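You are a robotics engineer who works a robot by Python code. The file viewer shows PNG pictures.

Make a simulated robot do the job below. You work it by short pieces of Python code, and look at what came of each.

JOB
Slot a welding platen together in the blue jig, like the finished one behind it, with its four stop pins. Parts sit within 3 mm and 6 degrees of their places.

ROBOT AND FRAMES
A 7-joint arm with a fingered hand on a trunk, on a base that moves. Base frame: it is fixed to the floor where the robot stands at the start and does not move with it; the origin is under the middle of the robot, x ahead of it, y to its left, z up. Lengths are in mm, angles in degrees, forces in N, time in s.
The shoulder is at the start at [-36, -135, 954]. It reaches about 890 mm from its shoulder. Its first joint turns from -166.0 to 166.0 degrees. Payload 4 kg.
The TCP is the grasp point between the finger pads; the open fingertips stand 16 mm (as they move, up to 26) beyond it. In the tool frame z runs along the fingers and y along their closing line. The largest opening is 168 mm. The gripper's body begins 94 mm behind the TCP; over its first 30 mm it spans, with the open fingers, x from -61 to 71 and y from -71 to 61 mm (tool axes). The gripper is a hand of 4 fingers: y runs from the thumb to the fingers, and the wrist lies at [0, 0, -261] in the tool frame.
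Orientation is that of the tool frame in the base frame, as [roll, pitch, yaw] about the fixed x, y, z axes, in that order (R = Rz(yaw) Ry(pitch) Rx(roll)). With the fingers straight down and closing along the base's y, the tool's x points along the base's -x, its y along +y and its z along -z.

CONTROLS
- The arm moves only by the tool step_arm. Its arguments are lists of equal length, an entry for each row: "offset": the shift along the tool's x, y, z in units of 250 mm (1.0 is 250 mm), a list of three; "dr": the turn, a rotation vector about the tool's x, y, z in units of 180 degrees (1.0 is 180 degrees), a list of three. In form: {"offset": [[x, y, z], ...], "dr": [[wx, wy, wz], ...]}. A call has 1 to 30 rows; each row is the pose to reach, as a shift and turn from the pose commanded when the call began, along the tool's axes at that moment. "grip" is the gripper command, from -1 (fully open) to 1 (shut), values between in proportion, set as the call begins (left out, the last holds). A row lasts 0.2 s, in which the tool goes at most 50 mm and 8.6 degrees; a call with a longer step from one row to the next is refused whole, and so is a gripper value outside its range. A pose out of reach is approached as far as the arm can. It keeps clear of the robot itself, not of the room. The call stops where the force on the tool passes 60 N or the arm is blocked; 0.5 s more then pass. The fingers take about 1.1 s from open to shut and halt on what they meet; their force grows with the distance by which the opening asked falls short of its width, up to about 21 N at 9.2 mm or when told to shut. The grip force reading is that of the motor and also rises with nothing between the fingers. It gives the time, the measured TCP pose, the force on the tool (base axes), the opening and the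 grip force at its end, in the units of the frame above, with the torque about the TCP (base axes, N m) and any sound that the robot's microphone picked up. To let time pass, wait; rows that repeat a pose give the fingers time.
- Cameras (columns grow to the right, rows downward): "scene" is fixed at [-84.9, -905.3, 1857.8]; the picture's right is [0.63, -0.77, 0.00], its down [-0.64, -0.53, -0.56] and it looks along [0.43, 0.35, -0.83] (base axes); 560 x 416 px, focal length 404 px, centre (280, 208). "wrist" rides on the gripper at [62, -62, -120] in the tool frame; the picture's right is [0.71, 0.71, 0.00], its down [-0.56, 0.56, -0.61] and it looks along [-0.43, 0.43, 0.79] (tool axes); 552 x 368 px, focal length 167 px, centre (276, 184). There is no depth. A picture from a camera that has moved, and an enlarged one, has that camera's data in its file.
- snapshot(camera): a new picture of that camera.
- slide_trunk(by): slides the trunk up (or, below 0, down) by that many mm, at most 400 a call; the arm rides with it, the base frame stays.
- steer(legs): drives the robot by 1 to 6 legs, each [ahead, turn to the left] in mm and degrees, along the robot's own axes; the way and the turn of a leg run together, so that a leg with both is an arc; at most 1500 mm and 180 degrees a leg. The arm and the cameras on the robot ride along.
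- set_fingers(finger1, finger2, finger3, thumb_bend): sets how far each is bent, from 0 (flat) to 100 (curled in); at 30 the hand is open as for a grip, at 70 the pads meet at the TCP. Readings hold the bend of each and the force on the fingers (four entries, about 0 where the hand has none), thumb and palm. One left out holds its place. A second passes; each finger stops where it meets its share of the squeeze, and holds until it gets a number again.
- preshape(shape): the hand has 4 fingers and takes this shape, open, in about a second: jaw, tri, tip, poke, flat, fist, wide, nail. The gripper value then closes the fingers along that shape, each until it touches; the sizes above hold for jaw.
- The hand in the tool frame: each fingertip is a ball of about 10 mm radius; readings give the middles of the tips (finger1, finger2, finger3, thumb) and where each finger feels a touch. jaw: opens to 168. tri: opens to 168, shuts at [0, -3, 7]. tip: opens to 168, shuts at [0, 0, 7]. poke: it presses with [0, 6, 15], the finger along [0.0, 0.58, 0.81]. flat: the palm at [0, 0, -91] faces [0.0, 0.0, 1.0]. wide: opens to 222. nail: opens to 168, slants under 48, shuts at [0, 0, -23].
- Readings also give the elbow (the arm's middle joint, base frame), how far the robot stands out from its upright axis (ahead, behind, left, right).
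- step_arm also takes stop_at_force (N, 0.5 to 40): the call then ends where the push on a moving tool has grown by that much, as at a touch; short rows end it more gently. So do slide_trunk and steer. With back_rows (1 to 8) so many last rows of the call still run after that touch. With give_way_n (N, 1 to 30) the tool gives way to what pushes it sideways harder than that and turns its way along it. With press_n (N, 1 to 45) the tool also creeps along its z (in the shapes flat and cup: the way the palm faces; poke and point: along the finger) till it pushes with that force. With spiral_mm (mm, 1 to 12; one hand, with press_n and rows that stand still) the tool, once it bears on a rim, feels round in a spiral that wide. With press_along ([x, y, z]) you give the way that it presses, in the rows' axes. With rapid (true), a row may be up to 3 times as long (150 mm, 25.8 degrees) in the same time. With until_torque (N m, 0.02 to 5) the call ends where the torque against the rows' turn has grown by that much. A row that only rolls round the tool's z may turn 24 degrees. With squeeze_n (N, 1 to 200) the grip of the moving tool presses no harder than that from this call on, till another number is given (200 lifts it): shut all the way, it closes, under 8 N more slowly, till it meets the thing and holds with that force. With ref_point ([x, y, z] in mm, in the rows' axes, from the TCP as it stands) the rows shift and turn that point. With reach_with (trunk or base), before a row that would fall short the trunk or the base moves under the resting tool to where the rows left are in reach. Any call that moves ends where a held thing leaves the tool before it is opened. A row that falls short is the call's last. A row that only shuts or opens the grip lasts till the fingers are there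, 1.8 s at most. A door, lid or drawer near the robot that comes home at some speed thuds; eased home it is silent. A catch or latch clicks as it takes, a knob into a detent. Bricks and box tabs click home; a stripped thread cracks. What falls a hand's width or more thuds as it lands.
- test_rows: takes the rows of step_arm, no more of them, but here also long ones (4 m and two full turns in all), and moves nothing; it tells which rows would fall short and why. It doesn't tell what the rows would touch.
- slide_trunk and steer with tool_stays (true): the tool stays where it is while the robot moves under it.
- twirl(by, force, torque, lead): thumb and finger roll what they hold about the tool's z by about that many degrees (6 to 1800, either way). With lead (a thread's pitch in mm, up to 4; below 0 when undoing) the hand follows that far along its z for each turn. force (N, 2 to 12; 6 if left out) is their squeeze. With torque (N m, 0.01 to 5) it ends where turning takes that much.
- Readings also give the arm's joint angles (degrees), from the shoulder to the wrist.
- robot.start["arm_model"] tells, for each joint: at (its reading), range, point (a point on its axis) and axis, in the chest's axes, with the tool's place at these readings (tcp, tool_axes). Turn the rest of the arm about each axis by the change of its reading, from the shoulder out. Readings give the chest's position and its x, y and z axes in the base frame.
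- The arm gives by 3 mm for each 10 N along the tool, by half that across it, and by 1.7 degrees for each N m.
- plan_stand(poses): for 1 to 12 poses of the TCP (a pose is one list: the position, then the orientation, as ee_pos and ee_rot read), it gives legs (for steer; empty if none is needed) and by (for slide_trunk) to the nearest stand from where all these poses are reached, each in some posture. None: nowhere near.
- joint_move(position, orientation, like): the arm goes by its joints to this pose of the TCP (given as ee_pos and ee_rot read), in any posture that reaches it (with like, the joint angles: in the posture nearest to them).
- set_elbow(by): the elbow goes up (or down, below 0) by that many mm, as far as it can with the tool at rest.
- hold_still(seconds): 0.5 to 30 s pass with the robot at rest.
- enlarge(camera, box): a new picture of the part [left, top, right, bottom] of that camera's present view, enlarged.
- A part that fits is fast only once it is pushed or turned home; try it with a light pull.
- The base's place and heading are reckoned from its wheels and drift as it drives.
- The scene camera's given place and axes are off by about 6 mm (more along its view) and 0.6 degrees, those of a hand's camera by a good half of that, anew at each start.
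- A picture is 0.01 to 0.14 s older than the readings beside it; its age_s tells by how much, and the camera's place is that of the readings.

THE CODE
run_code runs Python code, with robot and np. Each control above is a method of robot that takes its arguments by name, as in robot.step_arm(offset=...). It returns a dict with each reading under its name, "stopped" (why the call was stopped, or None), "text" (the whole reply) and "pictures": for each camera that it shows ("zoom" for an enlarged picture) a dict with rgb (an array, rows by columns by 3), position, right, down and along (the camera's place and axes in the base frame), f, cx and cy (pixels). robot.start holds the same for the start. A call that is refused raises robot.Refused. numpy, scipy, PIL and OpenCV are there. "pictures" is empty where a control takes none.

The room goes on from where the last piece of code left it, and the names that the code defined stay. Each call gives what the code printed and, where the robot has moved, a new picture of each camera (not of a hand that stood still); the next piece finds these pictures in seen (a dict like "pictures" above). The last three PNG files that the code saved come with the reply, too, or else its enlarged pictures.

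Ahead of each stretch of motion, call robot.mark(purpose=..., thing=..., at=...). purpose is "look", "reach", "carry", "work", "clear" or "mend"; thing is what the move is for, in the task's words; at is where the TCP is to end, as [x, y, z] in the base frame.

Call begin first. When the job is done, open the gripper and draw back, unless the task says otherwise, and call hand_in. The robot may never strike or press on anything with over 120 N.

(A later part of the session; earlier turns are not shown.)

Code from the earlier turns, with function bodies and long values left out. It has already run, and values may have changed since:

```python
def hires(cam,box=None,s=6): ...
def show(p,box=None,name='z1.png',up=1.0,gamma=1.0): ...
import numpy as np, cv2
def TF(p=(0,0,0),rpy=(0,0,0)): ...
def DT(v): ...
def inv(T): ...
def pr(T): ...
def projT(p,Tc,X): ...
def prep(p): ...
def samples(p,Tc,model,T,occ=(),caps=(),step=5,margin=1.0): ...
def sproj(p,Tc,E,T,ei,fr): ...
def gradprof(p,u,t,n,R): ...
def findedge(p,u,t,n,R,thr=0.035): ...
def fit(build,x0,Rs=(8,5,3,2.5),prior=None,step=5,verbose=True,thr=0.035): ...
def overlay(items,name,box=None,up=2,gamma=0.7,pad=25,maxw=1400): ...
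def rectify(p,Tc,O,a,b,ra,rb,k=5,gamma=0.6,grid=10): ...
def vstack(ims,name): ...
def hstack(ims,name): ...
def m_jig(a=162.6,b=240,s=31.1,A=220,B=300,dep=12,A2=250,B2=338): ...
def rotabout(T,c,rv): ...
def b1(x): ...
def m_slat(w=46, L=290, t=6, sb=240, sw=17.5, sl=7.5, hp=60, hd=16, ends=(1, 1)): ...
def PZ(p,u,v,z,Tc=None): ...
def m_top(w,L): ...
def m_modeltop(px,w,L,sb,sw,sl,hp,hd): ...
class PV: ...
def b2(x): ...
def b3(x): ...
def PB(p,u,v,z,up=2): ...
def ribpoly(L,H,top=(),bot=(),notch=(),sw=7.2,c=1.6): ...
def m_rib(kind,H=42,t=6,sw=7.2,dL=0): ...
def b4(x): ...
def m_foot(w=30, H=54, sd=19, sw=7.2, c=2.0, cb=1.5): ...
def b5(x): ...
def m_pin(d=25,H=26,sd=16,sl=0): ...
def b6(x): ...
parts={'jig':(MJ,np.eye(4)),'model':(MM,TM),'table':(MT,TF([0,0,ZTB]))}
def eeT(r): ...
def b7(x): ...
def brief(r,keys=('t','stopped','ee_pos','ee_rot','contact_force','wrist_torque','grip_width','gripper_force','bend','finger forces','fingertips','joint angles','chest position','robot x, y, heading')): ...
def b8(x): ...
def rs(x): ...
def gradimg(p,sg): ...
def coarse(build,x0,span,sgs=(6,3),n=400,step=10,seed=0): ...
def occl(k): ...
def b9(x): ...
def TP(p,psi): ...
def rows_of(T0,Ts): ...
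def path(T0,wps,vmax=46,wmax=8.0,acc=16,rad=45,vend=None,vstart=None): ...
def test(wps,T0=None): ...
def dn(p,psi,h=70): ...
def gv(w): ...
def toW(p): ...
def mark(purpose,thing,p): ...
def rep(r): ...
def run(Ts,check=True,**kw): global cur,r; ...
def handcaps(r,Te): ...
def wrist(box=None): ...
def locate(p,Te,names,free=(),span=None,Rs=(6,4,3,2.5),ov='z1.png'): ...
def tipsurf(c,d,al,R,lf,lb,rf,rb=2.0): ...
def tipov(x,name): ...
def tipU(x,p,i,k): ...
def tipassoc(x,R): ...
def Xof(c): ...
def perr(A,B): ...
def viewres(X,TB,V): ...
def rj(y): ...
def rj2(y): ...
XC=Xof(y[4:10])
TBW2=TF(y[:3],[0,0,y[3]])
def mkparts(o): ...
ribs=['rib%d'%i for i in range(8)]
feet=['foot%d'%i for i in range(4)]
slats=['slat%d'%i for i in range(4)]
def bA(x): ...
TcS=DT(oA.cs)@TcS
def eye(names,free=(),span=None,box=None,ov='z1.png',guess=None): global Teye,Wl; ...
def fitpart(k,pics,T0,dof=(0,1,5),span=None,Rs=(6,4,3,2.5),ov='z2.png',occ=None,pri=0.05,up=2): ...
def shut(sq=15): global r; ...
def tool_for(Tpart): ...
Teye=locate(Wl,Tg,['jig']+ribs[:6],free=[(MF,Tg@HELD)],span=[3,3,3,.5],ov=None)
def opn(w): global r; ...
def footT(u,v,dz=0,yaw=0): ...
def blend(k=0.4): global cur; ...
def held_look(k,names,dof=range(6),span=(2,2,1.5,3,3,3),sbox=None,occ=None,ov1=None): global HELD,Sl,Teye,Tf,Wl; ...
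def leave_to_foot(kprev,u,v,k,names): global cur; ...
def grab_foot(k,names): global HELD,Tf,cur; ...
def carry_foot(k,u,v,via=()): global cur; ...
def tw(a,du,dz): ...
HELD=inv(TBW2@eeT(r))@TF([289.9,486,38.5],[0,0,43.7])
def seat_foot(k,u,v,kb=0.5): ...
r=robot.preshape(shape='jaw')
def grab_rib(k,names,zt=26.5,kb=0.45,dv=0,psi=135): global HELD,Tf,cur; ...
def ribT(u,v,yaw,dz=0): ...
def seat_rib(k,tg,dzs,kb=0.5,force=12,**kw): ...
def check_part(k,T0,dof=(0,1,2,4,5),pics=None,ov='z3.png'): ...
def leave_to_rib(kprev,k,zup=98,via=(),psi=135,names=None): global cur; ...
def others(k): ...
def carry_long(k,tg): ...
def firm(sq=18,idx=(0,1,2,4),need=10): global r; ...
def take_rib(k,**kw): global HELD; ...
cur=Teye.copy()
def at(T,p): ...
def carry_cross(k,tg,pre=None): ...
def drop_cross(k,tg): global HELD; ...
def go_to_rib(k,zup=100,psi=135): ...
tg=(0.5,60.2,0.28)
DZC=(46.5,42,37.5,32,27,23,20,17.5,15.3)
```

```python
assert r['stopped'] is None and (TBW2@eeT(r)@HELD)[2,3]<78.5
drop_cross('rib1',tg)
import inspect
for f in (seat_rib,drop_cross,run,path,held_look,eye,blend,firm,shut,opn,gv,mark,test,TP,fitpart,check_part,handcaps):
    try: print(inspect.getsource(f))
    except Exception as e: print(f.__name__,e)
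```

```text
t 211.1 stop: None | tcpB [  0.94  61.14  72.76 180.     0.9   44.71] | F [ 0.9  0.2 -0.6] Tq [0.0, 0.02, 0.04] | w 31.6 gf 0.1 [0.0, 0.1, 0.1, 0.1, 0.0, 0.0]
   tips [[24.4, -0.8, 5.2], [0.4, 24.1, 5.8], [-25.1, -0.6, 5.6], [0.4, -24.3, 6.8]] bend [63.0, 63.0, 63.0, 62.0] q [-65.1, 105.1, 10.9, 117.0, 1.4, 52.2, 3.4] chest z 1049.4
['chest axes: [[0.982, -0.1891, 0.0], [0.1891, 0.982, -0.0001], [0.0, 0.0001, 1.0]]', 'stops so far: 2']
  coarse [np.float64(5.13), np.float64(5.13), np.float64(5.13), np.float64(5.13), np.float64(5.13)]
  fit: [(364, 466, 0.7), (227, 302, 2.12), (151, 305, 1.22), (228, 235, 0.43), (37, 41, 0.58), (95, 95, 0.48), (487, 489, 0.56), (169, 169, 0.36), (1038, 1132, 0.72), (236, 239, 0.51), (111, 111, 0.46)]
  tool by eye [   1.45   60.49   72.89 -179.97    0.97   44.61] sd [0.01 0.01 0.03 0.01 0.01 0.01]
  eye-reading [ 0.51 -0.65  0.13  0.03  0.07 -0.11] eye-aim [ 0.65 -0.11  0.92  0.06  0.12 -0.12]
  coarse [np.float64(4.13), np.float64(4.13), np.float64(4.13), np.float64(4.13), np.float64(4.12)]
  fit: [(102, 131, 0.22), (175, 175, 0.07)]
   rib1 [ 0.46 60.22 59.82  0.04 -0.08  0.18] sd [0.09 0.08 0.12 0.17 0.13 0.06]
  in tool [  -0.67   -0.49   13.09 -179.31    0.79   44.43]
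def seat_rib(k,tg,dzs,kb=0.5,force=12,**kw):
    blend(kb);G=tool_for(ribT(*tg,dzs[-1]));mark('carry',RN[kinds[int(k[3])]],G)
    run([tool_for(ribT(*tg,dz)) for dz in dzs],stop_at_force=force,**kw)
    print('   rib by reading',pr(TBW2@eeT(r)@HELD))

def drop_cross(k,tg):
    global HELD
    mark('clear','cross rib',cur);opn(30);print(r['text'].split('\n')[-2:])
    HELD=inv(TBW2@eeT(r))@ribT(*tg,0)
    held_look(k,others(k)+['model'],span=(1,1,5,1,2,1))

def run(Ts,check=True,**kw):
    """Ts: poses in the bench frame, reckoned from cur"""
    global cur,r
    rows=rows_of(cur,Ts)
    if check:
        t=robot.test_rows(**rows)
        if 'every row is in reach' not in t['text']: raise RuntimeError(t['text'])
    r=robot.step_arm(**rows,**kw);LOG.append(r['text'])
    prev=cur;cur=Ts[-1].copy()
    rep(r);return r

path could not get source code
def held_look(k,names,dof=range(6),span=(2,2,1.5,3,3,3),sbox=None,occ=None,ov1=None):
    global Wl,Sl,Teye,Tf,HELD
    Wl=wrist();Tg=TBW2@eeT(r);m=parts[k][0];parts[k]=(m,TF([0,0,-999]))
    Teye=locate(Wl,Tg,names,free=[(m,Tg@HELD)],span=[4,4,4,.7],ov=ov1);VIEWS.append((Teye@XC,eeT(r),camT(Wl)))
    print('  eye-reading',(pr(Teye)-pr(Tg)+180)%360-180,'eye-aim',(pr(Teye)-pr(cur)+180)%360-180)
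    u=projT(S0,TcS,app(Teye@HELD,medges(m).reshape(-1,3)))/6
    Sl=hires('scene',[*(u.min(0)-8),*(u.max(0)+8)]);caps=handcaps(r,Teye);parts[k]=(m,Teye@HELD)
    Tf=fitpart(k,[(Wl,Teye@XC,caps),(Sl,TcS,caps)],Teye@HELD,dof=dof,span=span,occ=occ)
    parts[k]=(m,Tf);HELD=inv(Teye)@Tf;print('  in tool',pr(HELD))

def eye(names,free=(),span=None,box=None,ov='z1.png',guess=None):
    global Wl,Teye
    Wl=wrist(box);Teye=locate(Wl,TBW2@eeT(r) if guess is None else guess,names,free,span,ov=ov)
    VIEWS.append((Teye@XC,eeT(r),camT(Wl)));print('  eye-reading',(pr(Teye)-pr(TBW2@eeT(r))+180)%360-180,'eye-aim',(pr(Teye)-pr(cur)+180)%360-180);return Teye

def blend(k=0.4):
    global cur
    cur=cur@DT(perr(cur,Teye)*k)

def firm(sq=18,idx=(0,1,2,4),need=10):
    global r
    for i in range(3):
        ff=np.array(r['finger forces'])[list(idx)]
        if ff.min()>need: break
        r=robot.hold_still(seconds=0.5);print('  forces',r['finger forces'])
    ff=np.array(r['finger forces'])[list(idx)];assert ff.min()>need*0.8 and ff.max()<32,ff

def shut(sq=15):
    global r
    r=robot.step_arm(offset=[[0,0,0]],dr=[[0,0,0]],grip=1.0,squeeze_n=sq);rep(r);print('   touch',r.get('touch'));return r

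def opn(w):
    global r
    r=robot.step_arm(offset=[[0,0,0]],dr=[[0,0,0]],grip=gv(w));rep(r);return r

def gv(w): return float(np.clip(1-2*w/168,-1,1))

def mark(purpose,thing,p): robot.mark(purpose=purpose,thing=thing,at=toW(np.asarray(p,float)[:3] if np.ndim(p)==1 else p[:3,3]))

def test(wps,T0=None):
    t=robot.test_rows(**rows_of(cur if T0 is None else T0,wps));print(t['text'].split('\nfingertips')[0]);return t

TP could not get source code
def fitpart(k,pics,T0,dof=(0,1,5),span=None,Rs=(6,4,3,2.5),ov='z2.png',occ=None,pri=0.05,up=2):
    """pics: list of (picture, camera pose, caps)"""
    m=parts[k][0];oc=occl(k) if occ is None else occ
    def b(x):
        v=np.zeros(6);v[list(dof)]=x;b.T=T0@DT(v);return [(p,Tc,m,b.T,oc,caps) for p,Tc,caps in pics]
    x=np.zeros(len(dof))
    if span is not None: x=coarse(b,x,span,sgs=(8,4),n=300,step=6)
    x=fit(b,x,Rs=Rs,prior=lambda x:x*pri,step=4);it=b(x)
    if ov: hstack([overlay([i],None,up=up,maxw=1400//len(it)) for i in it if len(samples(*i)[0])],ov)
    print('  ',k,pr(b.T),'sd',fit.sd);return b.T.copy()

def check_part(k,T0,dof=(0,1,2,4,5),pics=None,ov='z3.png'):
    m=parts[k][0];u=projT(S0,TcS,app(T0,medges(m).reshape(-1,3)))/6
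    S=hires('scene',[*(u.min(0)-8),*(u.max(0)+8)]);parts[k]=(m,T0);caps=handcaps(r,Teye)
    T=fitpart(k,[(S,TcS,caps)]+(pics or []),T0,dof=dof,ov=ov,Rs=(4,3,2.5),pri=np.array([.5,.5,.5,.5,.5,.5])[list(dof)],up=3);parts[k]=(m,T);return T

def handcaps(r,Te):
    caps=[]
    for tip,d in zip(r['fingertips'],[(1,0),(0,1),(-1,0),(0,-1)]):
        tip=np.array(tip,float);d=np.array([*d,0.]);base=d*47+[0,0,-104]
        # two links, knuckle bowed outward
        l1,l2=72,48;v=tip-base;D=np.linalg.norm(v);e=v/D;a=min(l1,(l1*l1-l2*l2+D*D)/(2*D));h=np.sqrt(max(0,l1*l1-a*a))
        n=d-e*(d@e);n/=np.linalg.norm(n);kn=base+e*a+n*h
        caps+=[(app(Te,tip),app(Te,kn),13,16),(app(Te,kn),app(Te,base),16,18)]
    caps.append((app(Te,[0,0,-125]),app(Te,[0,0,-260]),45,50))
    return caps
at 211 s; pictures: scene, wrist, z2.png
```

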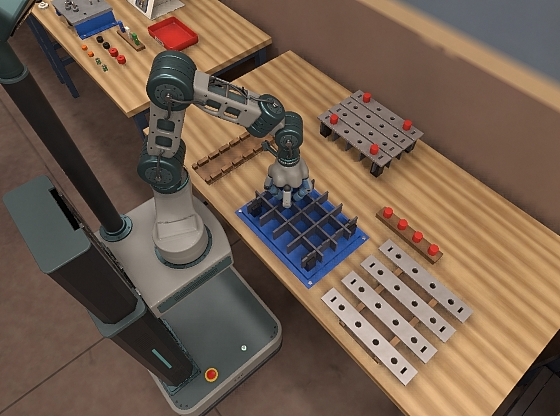

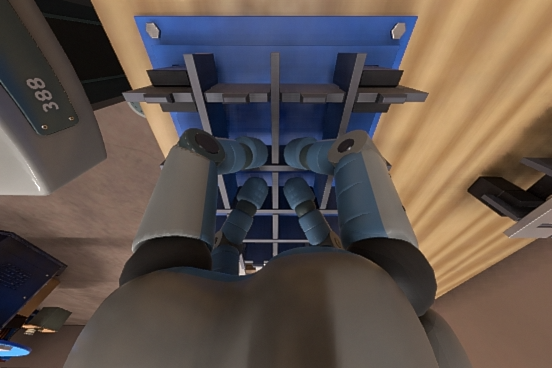

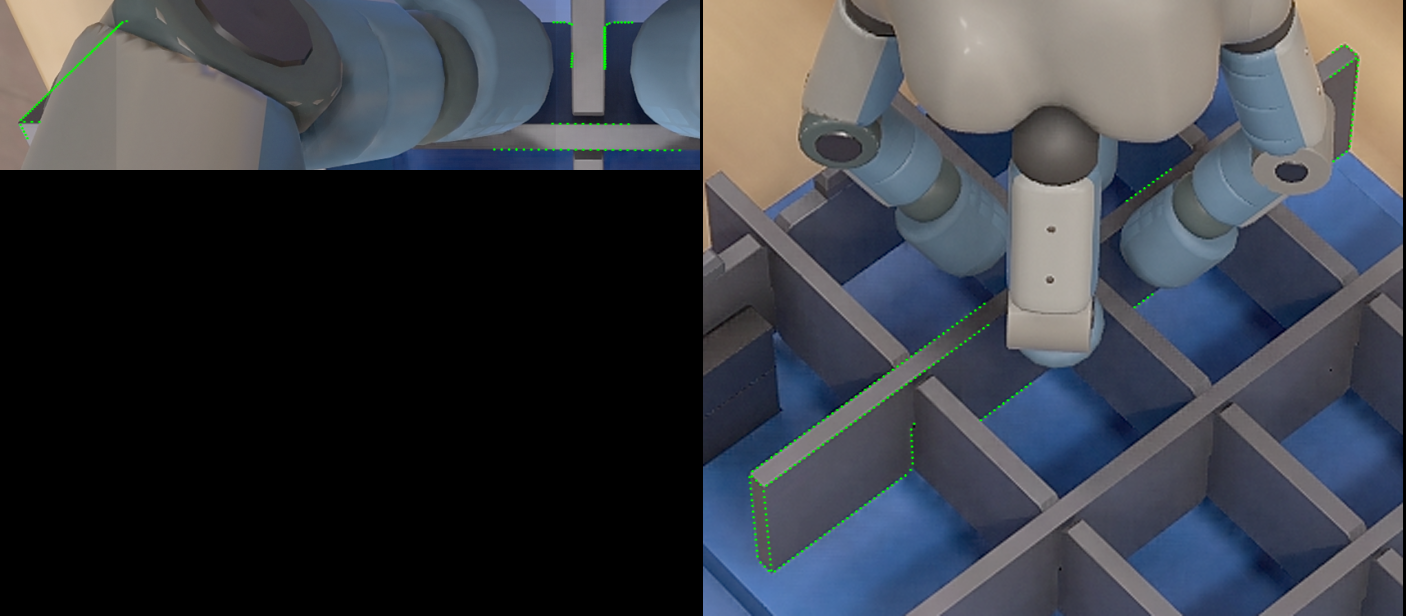

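```python
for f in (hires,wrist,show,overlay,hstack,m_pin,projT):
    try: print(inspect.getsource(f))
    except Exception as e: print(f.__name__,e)
A=hires('scene',[315,235,480,390]);show(A,'z1.png') if False else None
from PIL import Image
Image.fromarray(A['rgb']).save('z1.png');print(A['rgb'].shape)
Wt=wrist([115,60,275,130]);Image.fromarray(Wt['rgb']).save('z2.png');print(Wt['rgb'].shape)
Bm=hires('scene',[310,85,430,180]);Image.fromarray(Bm['rgb']).save('z3.png')
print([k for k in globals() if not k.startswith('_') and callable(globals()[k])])
```

```text
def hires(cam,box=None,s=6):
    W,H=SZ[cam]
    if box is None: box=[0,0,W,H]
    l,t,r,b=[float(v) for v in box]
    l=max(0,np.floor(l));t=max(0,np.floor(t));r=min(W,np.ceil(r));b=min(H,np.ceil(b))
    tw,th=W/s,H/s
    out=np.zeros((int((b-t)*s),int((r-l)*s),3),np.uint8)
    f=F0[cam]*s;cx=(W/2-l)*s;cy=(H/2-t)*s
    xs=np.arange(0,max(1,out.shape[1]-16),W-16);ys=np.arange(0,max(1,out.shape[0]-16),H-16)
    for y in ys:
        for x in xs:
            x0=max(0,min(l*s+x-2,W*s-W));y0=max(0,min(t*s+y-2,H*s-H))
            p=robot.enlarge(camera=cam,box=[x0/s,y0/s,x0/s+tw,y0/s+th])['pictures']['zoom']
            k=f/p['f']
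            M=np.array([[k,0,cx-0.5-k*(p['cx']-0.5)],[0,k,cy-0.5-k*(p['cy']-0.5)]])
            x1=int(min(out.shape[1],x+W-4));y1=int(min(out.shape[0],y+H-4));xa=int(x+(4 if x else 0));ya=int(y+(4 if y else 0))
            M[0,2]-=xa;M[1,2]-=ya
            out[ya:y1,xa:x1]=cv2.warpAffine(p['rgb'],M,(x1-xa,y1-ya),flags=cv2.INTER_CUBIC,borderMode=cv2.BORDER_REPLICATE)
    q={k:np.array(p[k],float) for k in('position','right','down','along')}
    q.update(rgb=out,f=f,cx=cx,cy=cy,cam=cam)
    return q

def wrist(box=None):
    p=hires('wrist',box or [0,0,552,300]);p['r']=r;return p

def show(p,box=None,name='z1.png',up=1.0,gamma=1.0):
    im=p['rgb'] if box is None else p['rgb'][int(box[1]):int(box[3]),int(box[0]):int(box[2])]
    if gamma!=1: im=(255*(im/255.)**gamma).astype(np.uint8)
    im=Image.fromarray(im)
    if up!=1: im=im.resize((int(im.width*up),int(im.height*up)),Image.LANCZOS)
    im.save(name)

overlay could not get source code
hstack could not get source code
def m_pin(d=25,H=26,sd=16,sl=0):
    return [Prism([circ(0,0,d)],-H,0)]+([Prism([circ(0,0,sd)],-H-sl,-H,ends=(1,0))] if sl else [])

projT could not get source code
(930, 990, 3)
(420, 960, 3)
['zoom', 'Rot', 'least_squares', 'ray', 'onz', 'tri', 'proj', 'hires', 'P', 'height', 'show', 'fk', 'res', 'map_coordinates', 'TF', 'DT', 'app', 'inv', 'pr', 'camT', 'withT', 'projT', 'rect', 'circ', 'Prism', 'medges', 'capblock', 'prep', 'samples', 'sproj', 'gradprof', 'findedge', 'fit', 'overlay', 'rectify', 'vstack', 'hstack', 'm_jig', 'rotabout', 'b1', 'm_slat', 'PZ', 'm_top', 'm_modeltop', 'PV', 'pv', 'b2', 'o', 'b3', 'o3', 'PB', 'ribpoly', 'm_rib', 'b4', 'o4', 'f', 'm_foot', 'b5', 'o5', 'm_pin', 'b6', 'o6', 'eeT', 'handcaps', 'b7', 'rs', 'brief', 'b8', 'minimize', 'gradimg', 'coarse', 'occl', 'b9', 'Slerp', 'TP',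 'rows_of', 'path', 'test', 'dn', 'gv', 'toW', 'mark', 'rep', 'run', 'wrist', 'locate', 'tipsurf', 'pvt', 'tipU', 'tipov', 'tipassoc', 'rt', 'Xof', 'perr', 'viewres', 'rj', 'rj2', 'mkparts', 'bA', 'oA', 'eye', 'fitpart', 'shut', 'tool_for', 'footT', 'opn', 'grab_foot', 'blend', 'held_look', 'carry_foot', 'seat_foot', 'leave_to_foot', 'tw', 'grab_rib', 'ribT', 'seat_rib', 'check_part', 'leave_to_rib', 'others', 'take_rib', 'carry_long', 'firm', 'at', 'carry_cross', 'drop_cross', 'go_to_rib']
at 211 s; pictures: z1.png, z2.png, z3.png
```

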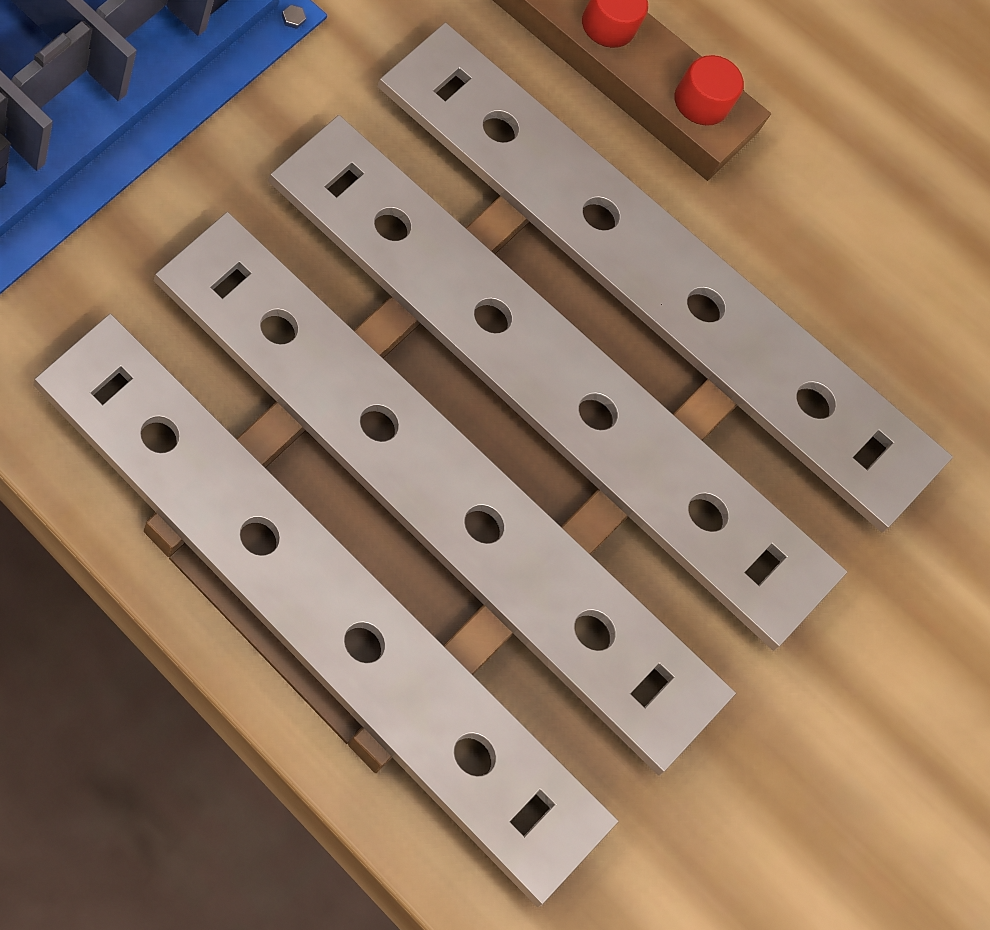

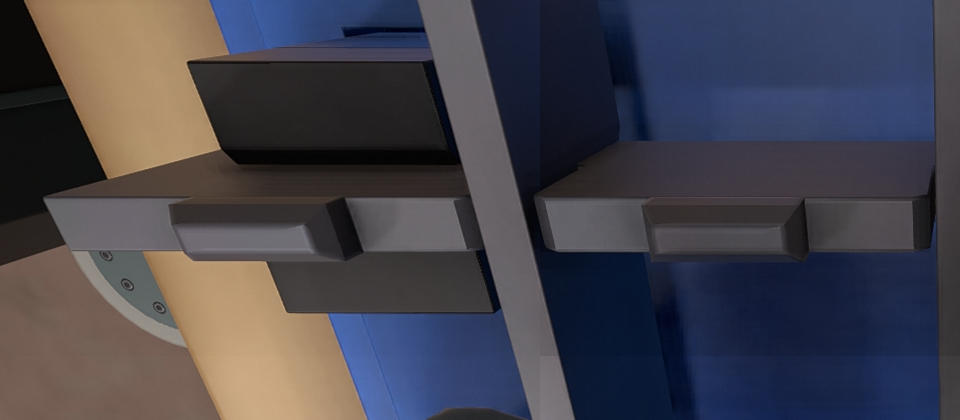

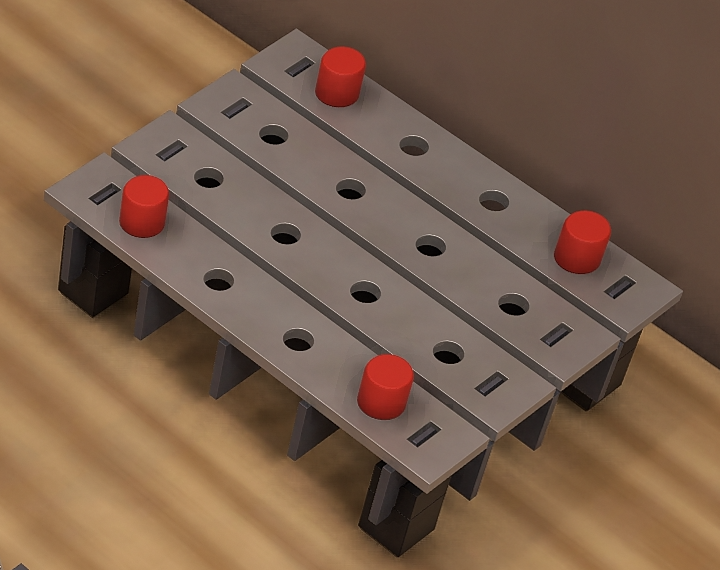

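```python
Tc=Teye@XC
def rayT(p,Tc,uv):
    d=np.array([(uv[0]-p['cx'])/p['f'],(uv[1]-p['cy'])/p['f'],1.]);return Tc[:3,3],Tc[:3,:3]@d
def hit(p,Tc,uv,ax,val):
    o,d=rayT(p,Tc,uv);return o+d*(val-o[ax])/d[ax]
show(Wt,[620,170,840,290],'z1.png',up=5,gamma=0.7)
show(Wt,[150,170,380,290],'z2.png',up=5,gamma=0.7)
print(Tc[:3,3])
for uv in [(238,438),(275,401),(303,428),(266,464),(444,645),(481,607),(512,637),(475,675),(146,527),(170,553),(349,740),(379,768),(675,413),(709,380),(735,406),(702,439)]:
    print(uv,hit(A,TcS,uv,2,-3.65).round(1))
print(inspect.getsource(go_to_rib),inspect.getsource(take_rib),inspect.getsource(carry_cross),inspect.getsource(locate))
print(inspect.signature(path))
```

```text
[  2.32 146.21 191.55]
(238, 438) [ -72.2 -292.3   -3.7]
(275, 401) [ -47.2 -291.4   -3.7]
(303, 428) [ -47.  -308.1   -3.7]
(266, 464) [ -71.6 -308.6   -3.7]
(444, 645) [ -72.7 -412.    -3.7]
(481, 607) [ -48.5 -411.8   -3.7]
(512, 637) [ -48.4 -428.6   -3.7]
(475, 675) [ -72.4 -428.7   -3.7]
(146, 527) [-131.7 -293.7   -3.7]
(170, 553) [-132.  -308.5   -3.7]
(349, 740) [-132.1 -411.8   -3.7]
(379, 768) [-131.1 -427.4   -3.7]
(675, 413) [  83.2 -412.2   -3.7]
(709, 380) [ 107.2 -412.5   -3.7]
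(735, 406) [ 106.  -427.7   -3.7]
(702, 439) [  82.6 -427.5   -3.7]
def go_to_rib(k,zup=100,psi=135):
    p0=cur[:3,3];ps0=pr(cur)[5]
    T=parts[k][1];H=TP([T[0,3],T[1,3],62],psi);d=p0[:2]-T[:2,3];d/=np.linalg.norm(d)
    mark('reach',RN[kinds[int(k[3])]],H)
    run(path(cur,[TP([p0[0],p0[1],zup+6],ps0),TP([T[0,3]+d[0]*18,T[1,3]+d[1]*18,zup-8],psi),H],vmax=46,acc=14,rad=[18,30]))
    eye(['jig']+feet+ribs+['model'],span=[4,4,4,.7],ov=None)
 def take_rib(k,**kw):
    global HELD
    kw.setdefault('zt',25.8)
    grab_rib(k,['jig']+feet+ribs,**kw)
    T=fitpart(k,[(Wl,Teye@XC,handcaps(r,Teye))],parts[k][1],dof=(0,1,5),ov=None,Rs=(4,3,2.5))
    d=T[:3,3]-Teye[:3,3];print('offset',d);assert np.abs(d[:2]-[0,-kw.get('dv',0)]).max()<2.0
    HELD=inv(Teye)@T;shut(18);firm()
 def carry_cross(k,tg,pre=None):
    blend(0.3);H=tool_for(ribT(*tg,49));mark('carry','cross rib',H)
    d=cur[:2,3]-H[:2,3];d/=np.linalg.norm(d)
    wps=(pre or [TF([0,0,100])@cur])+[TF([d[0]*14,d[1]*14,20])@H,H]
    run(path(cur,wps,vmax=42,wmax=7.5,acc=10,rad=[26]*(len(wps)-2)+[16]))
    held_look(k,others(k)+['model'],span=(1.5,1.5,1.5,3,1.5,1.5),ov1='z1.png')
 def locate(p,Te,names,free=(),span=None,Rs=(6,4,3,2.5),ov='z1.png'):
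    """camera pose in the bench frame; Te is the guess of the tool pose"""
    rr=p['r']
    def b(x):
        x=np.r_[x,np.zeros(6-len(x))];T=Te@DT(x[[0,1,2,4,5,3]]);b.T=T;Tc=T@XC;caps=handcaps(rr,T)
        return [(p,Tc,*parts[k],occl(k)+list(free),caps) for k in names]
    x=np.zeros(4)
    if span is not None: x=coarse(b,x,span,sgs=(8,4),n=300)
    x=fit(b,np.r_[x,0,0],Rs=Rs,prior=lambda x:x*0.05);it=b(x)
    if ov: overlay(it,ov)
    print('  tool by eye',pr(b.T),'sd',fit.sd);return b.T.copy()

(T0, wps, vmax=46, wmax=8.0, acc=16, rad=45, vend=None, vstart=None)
at 211 s; pictures: z1.png, z2.png
```

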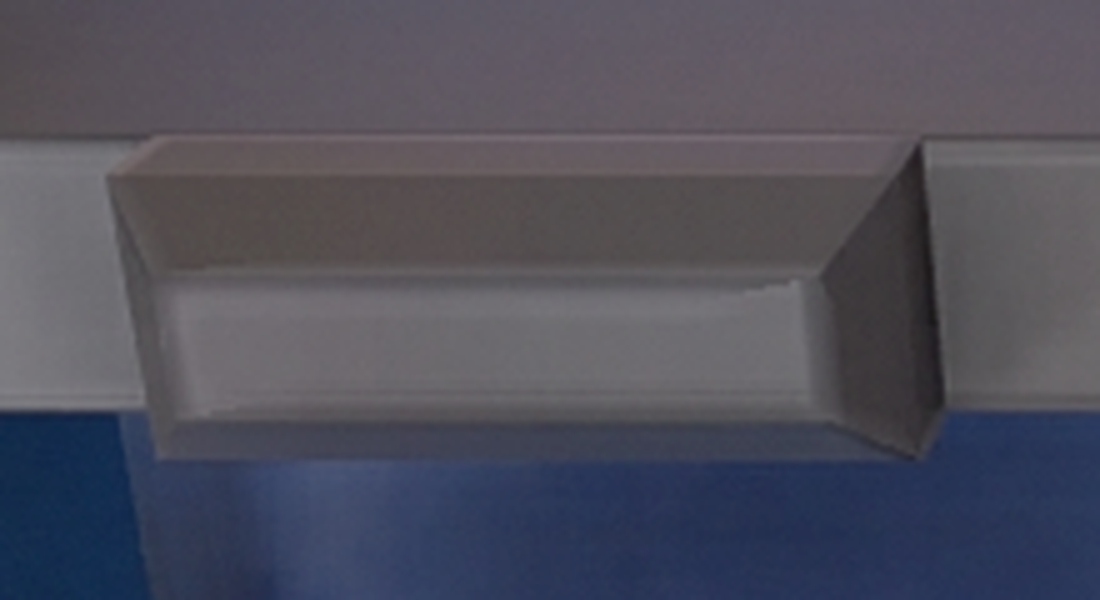

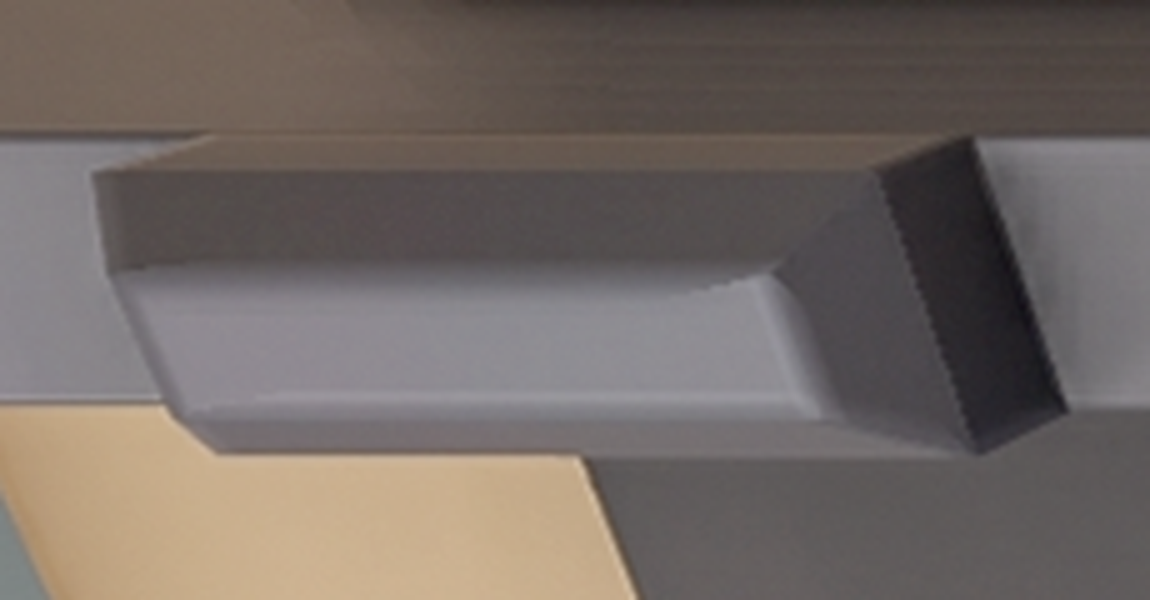

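```python
p1=lambda x,y:(620+x/5,170+y/5);p2=lambda x,y:(150+x/5,170+y/5)
for nm,pp,base,sh,top in [('-27',p1,[(157,135),(922,137),(946,405)],[(108,177),(880,177),(917,460),(157,458)],[(152,272),(820,275),(832,420),(172,421)]),('-81',p2,[(212,133),(972,135),(1070,410)],[(93,172),(877,173),(980,456),(218,453)],[(108,270),(773,269),(828,419),(175,416)])]:
    b=[hit(Wt,Tc,pp(*q),2,60) for q in base];print(nm,'base',np.round(b,2).tolist())
    for z in (63,63.5,64): print(' sh',z,np.round([hit(Wt,Tc,pp(*q),2,z)[:2] for q in sh],2).tolist())
    for z in (66,66.5,67,67.5): print(' top',z,np.round([hit(Wt,Tc,pp(*q),2,z)[:2] for q in top],2).tolist())
print(parts['slat0'][1][:3,3],[pr(parts[k][1]) for k in slats]);print(pr(parts['rib2'][1]),pr(parts['rib6'][1]))
```

```text
-27 base [[-35.63, 123.21, 60.0], [-17.65, 123.22, 60.0], [-17.64, 117.45, 60.0]]
 sh 63 [[-36.06, 122.87], [-18.24, 122.92], [-17.99, 116.9], [-36.1, 116.88]]
 sh 63.5 [[-35.91, 122.96], [-18.16, 123.01], [-17.91, 117.01], [-35.95, 117.0]]
 sh 64 [[-35.76, 123.05], [-18.08, 123.1], [-17.83, 117.13], [-35.8, 117.11]]
 top 66 [[-34.55, 121.48], [-19.34, 121.47], [-19.4, 118.43], [-34.7, 118.36]]
 top 66.5 [[-34.4, 121.58], [-19.25, 121.56], [-19.31, 118.54], [-34.55, 118.47]]
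 top 67 [[-34.26, 121.68], [-19.17, 121.66], [-19.23, 118.65], [-34.4, 118.58]]
 top 67.5 [[-34.11, 121.77], [-19.08, 121.76], [-19.14, 118.76], [-34.25, 118.69]]
-81 base [[-89.79, 123.09, 60.0], [-71.83, 123.1, 60.0], [-71.74, 117.16, 60.0]]
 sh 63 [[-90.84, 122.8], [-72.64, 122.84], [-72.59, 116.8], [-90.83, 116.81]]
 sh 63.5 [[-90.48, 122.9], [-72.35, 122.93], [-72.29, 116.92], [-90.47, 116.92]]
 sh 64 [[-90.12, 122.99], [-72.06, 123.02], [-72.0, 117.03], [-90.1, 117.04]]
 top 66 [[-89.32, 121.35], [-74.06, 121.42], [-74.07, 118.27], [-89.28, 118.28]]
 top 66.5 [[-88.96, 121.45], [-73.75, 121.52], [-73.77, 118.38], [-88.91, 118.4]]
 top 67 [[-88.59, 121.55], [-73.45, 121.61], [-73.46, 118.49], [-88.55, 118.51]]
 top 67.5 [[-88.23, 121.64], [-73.15, 121.71], [-73.16, 118.61], [-88.18, 118.62]]
[ -99.83 -359.85    3.82] [array([ -99.83, -359.85,    3.82,    0.  ,    0.  ,    0.  ]), array([ -22.87, -359.85,    3.82,    0.  ,    0.  ,    0.  ]), array([  54.09, -359.85,    3.82,    0.  ,    0.  ,    0.  ]), array([ 131.06, -359.85,    3.82,    0.  ,    0.  ,    0.  ])]
[   0.68 -119.65   59.8     0.      0.      0.21] [  0.59 120.32  59.9    0.1    0.     0.13]
at 211 s; pictures: none, as the robot has not moved
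```

```python
pins=[f'pin{i}' for i in range(4)]
STORE=list(slats);PLACED=[]
def go_to_slat(k,zup=104,psi=135,w=88,zh=36):
    p0=cur[:3,3];ps0=pr(cur)[5]
    T=parts[k][1];H=TP([T[0,3],T[1,3],zh],psi);d=p0[:2]-T[:2,3];d/=np.linalg.norm(d)
    mark('reach','slat',H)
    Ts=path(cur,[TP([p0[0],p0[1],zup+8],ps0),TP([T[0,3]+d[0]*25,T[1,3]+d[1]*25,zup-22],psi),H],vmax=46,acc=14,rad=[18,34])
    for t in Ts: print(pr(t)[[0,1,2,5]].round(0),end=' ')
    run(Ts,grip=gv(w))
    eye(STORE,span=[5,5,4,.8],ov='z1.png')
blend(0.5)
go_to_slat('slat3')
```

```text
[ 1. 61. 84. 45.] [  3.  56. 108.  45.] [  9.  36. 110.  50.] [ 19.   3. 108.  58.] [ 29. -30. 105.  65.] [ 40. -64. 103.  73.] [ 50. -97. 100.  81.] [  60. -131.   98.   88.] [  71. -164.   95.   96.] [  81. -198.   92.  103.] [  91. -231.   90.  111.] [ 102. -264.   87.  119.] [ 112. -298.   85.  126.] [ 118. -319.   82.  134.] [ 126. -344.   65.  135.] [ 130. -355.   45.  135.] [ 131. -360.   36.  135.] t 215.0 stop: None | tcpB [ 130.04 -359.12   37.26  180.      0.    135.21] | F [-0.1  0.3  0. ] Tq [0.01, 0.01, 0.02] | w 88.0 gf 0.0 [0.0, 0.0, 0.0, 0.1, 0.0, 0.0]
   tips [[53.2, 0.4, 7.2], [-0.5, 53.3, 6.0], [-52.9, 0.5, 4.8], [-0.7, -53.7, 5.9]] bend [49.0, 49.0, 49.0, 49.0] q [12.3, 44.4, 62.7, 38.7, 0.2, 78.5, -102.9] chest z 1049.7
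  coarse [np.float64(5.26), np.float64(5.26), np.float64(5.26), np.float64(5.26), np.float64(5.26)]
  fit: [(892, 922, 0.65), (298, 307, 0.27)]
  tool by eye [ 131.57 -358.89   36.01  179.94    0.05  135.07] sd [0.04 0.04 0.05 0.01 0.03 0.03]
  eye-reading [ 1.53  0.23 -1.24 -0.06  0.05 -0.14] eye-aim [ 0.51  0.96  0.01 -0.06  0.05  0.07]
at 215 s; pictures: scene, wrist, z1.png
```

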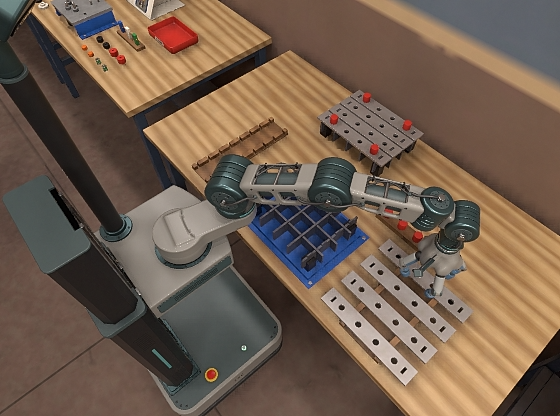

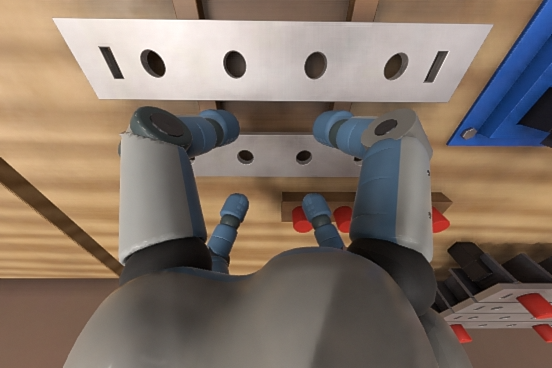

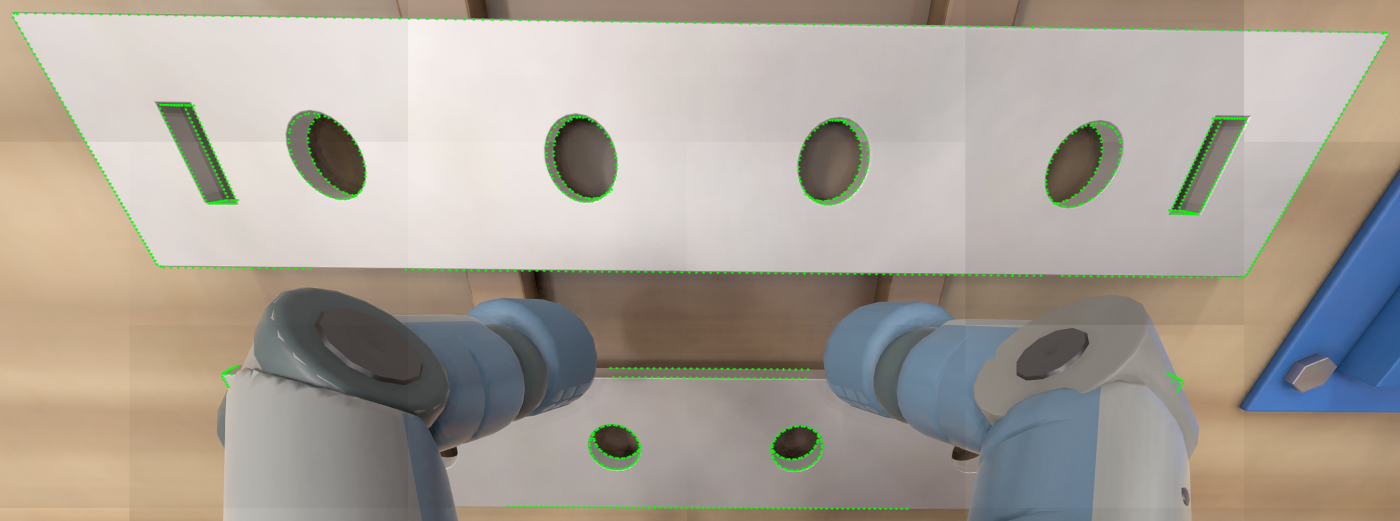

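```python
def down_slat(k,zt=7.3,kb=0.7,psi=135):
    T=parts[k][1];blend(kb);G=TP([T[0,3],T[1,3],zt],psi);mark('reach','slat',G)
    run(path(cur,[G],vmax=16,acc=6))
    eye(STORE,span=[3,3,3,.5],ov='z1.png')
    print('offset',T[:3,3]-Teye[:3,3])
down_slat('slat3')
```

```text
t 216.0 stop: None | tcpB [ 132.08 -359.77    8.06  180.     -0.    135.11] | F [-0.5  1.4 -0.1] Tq [0.01, -0.02, -0.02] | w 88.0 gf 0.1 [0.1, 0.0, 0.1, 0.1, 0.0, 0.0]
   tips [[53.2, 0.4, 7.2], [-0.5, 53.3, 6.0], [-52.9, 0.5, 4.8], [-0.7, -53.7, 5.9]] bend [49.0, 49.0, 49.0, 49.0] q [11.8, 45.1, 65.1, 40.0, 0.1, 74.8, -102.9] chest z 1049.6
  coarse [np.float64(5.33), np.float64(5.33), np.float64(5.33), np.float64(5.33), np.float64(5.33)]
  fit: [(827, 876, 0.62), (368, 370, 0.39)]
  tool by eye [ 132.59 -359.82    8.18 -179.95    0.12  134.96] sd [0.02 0.02 0.04 0.01 0.02 0.02]
  eye-reading [ 0.51 -0.05  0.12  0.05  0.12 -0.15] eye-aim [ 1.53  0.04  0.88  0.05  0.12 -0.04]
offset [-1.53 -0.04 -4.36]
at 216 s; pictures: scene, wrist, z1.png
```

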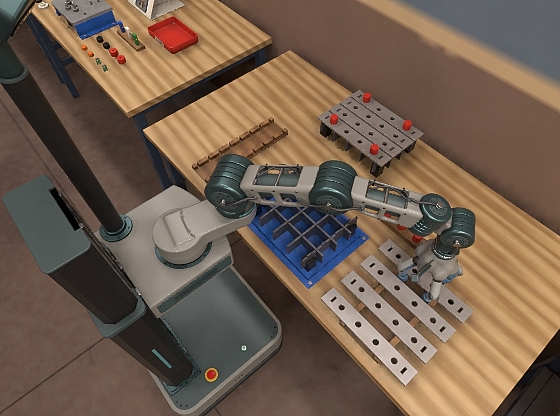

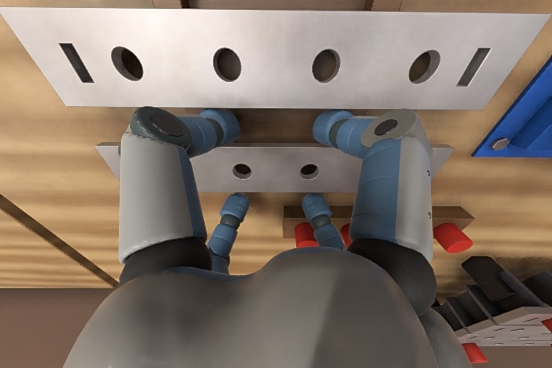

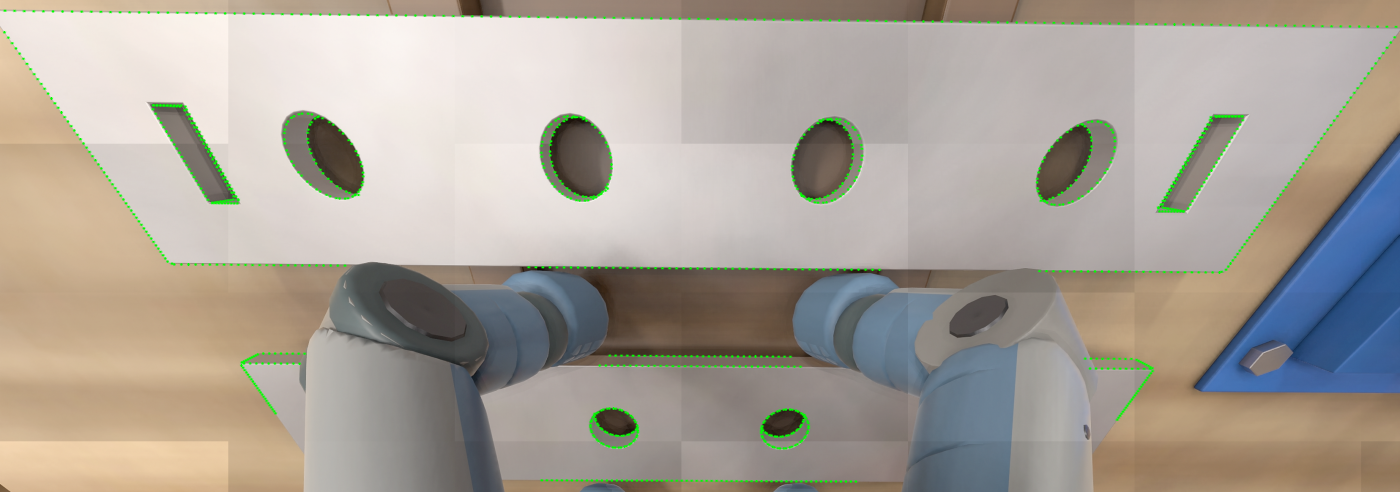

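```python
def take_slat(k,zt=7.0,sq=18):
    global HELD,cur,r
    T=parts[k][1];d=np.array([T[0,3],T[1,3],zt])-Teye[:3,3];d[:2]*=0.7;d[2]=min(d[2],0)
    if np.linalg.norm(d)>0.9:
        G=TF(d)@cur;run([G,G],grip=1.0,squeeze_n=sq)
    else: shut(sq)
    firm()
    held=held_look
    HELD=inv(TBW2@eeT(r))@T
    print(r['fingertips'],r['finger forces'],r.get('touch'))
take_slat('slat3')
STORE.remove('slat3')
held_look('slat3',STORE,span=(2,2,1.5,1,2,1))
```

```text
t 217.0 stop: None | tcpB [ 132.78 -359.14    5.86  180.      0.1   135.11] | F [-1.6 -0.1  0.6] Tq [0.01, 0.06, 0.04] | w 71.7 gf 16.7 [2.7, 1.8, 1.7, 0.0, 1.9, 0.0]
   tips [[44.9, -0.2, 7.4], [0.1, 44.6, 7.3], [-44.7, -0.3, 7.0], [0.1, -46.0, 6.8]] bend [53.0, 53.0, 53.0, 53.0] q [10.9, 46.1, 66.1, 38.5, 0.1, 75.4, -103.1] chest z 1051.9
  forces [16.1, 15.3, 17.9, 0.0, 18.3, 0.1]
[[43.5, 0.0, 5.4], [-0.2, 42.9, 6.1], [-43.0, 0.6, 5.9], [-0.2, -44.0, 5.5]] [16.1, 15.3, 17.9, 0.0, 18.3, 0.1] [[37.0, 4.8, 6.0], [5.0, 38.3, 5.7], [-38.2, -4.5, 5.5], [-4.8, -39.3, 6.4]]
  coarse [np.float64(5.46), np.float64(5.46), np.float64(5.46), np.float64(5.46), np.float64(5.46)]
  fit: [(829, 884, 0.61)]
  tool by eye [ 131.82 -359.74    5.7   179.93    0.15  134.94] sd [0.03 0.03 0.13 0.01 0.07 0.07]
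  eye-reading [-0.18 -0.47 -0.66 -0.07  0.15 -0.17] eye-aim [ 1.83  0.13 -0.42 -0.07  0.15 -0.06]
  coarse [np.float64(4.54), np.float64(4.54), np.float64(4.54), np.float64(4.54), np.float64(4.54)]
  fit: [(372, 376, 0.35), (502, 519, 0.16)]
   slat3 [ 131.06 -359.9     3.94   -0.01    0.08   -0.05] sd [0.04 0.05 0.05 0.03 0.11 0.02]
  in tool [   0.43   -0.65    1.76 -179.95   -0.24  135.  ]
at 218 s; pictures: scene, wrist, z2.png
```

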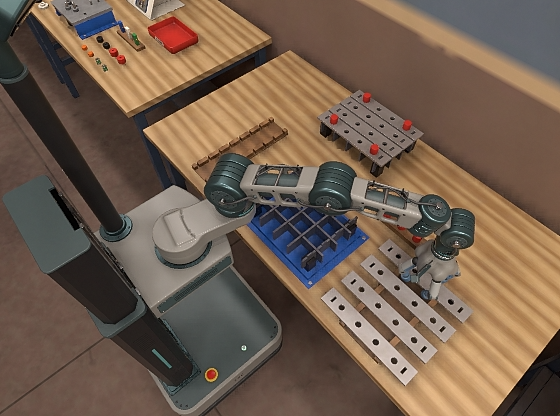

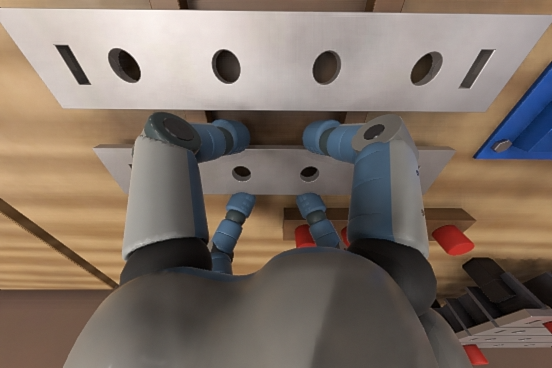

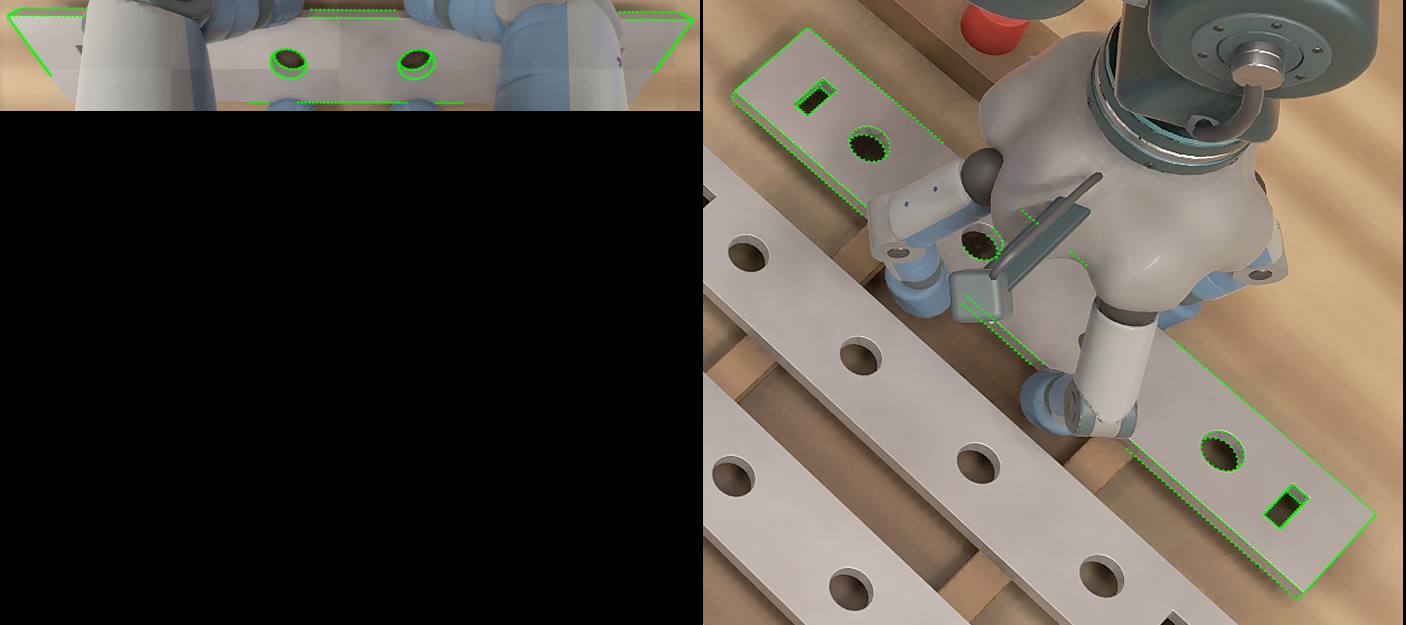

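```python
FRAME=['jig']+feet+ribs
ZS=67.4
def slatT(u,dz,v=0.25,yaw=0.0): return TF([u,v,ZS+dz])@DT([0,0,0,0,0,yaw])
def carry_slat(k,u,dz=20,zl=108,pre=None):
    blend(0.5);H=tool_for(slatT(u,dz));mark('carry','slat',H)
    d=cur[:2,3]-H[:2,3];d/=np.linalg.norm(d)
    wps=(pre or [TF([0,0,zl-cur[2,3]])@cur])+[TF([d[0]*30,d[1]*30,12])@H,H]
    Ts=path(cur,wps,vmax=42,wmax=7.5,acc=10,rad=[30]*(len(wps)-2)+[20])
    for t in Ts: print(pr(t)[[0,1,2]].round(0),end=' ')
    run(Ts)
    held_look(k,FRAME+PLACED+['model'],span=(1.5,1.5,1.5,1,2,1),ov1='z1.png')
print(pr(slatT(81.4,20)),pr(tool_for(slatT(81.4,20))))
carry_slat('slat3',81.4,dz=21)
```

```text
[81.4   0.25 87.4   0.    0.    0.  ] [ 82.15   0.41  89.16 179.86   0.2  135.  ]
[ 131. -360.   16.] [ 131. -360.   35.] [ 131. -360.   63.] [ 130. -354.   98.] [ 125. -318.  107.] [ 120. -279.  107.] [ 115. -240.  106.] [ 109. -200.  105.] [ 104. -161.  104.] [  99. -122.  104.] [ 93. -83. 103.] [ 89. -48. 102.] [ 85. -23.  99.] [83. -7. 93.] [82.  0. 90.] t 221.0 stop: None | tcpB [  82.8     0.27   89.36 -179.9     0.1   135.11] | F [-0.4 -1.  -8. ] Tq [-0.01, -0.01, -0.03] | w 69.3 gf 17.6 [16.8, 16.4, 18.2, 0.1, 17.9, 0.0]
   tips [[43.5, 0.0, 5.4], [-0.2, 42.9, 6.1], [-43.0, 0.6, 5.9], [-0.2, -44.0, 5.5]] bend [54.0, 54.0, 54.0, 53.0] q [-44.8, 85.2, 16.6, 104.6, 0.1, 58.7, -86.4] chest z 1047.1
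  coarse [np.float64(5.12), np.float64(5.12), np.float64(5.12), np.float64(5.12), np.float64(5.12)]
  fit: [(3, 3, 1.18), (212, 212, 0.69), (386, 516, 0.31), (132, 132, 0.5), (1090, 1101, 0.62), (208, 208, 0.5), (383, 526, 0.59), (413, 414, 0.36)]
  tool by eye [ 82.71   1.13  89.82 179.93   0.14 134.97] sd [0.02 0.02 0.04 0.   0.02 0.02]
  eye-reading [-0.09  0.86  0.46 -0.17  0.04 -0.15] eye-aim [ 0.56  0.73 -0.34  0.07 -0.06 -0.03]
  coarse [np.float64(4.56), np.float64(4.56), np.float64(4.56), np.float64(4.56), np.float64(4.56)]
  fit: [(369, 375, 0.33), (459, 461, 0.14)]
   slat3 [82.11  0.69 87.68 -0.05  0.17 -0.04] sd [0.03 0.05 0.05 0.03 0.11 0.02]
  in tool [   0.12   -0.74    2.13 -180.     -0.32  135.  ]
at 221 s; pictures: scene, wrist, z1.png, z2.png
```

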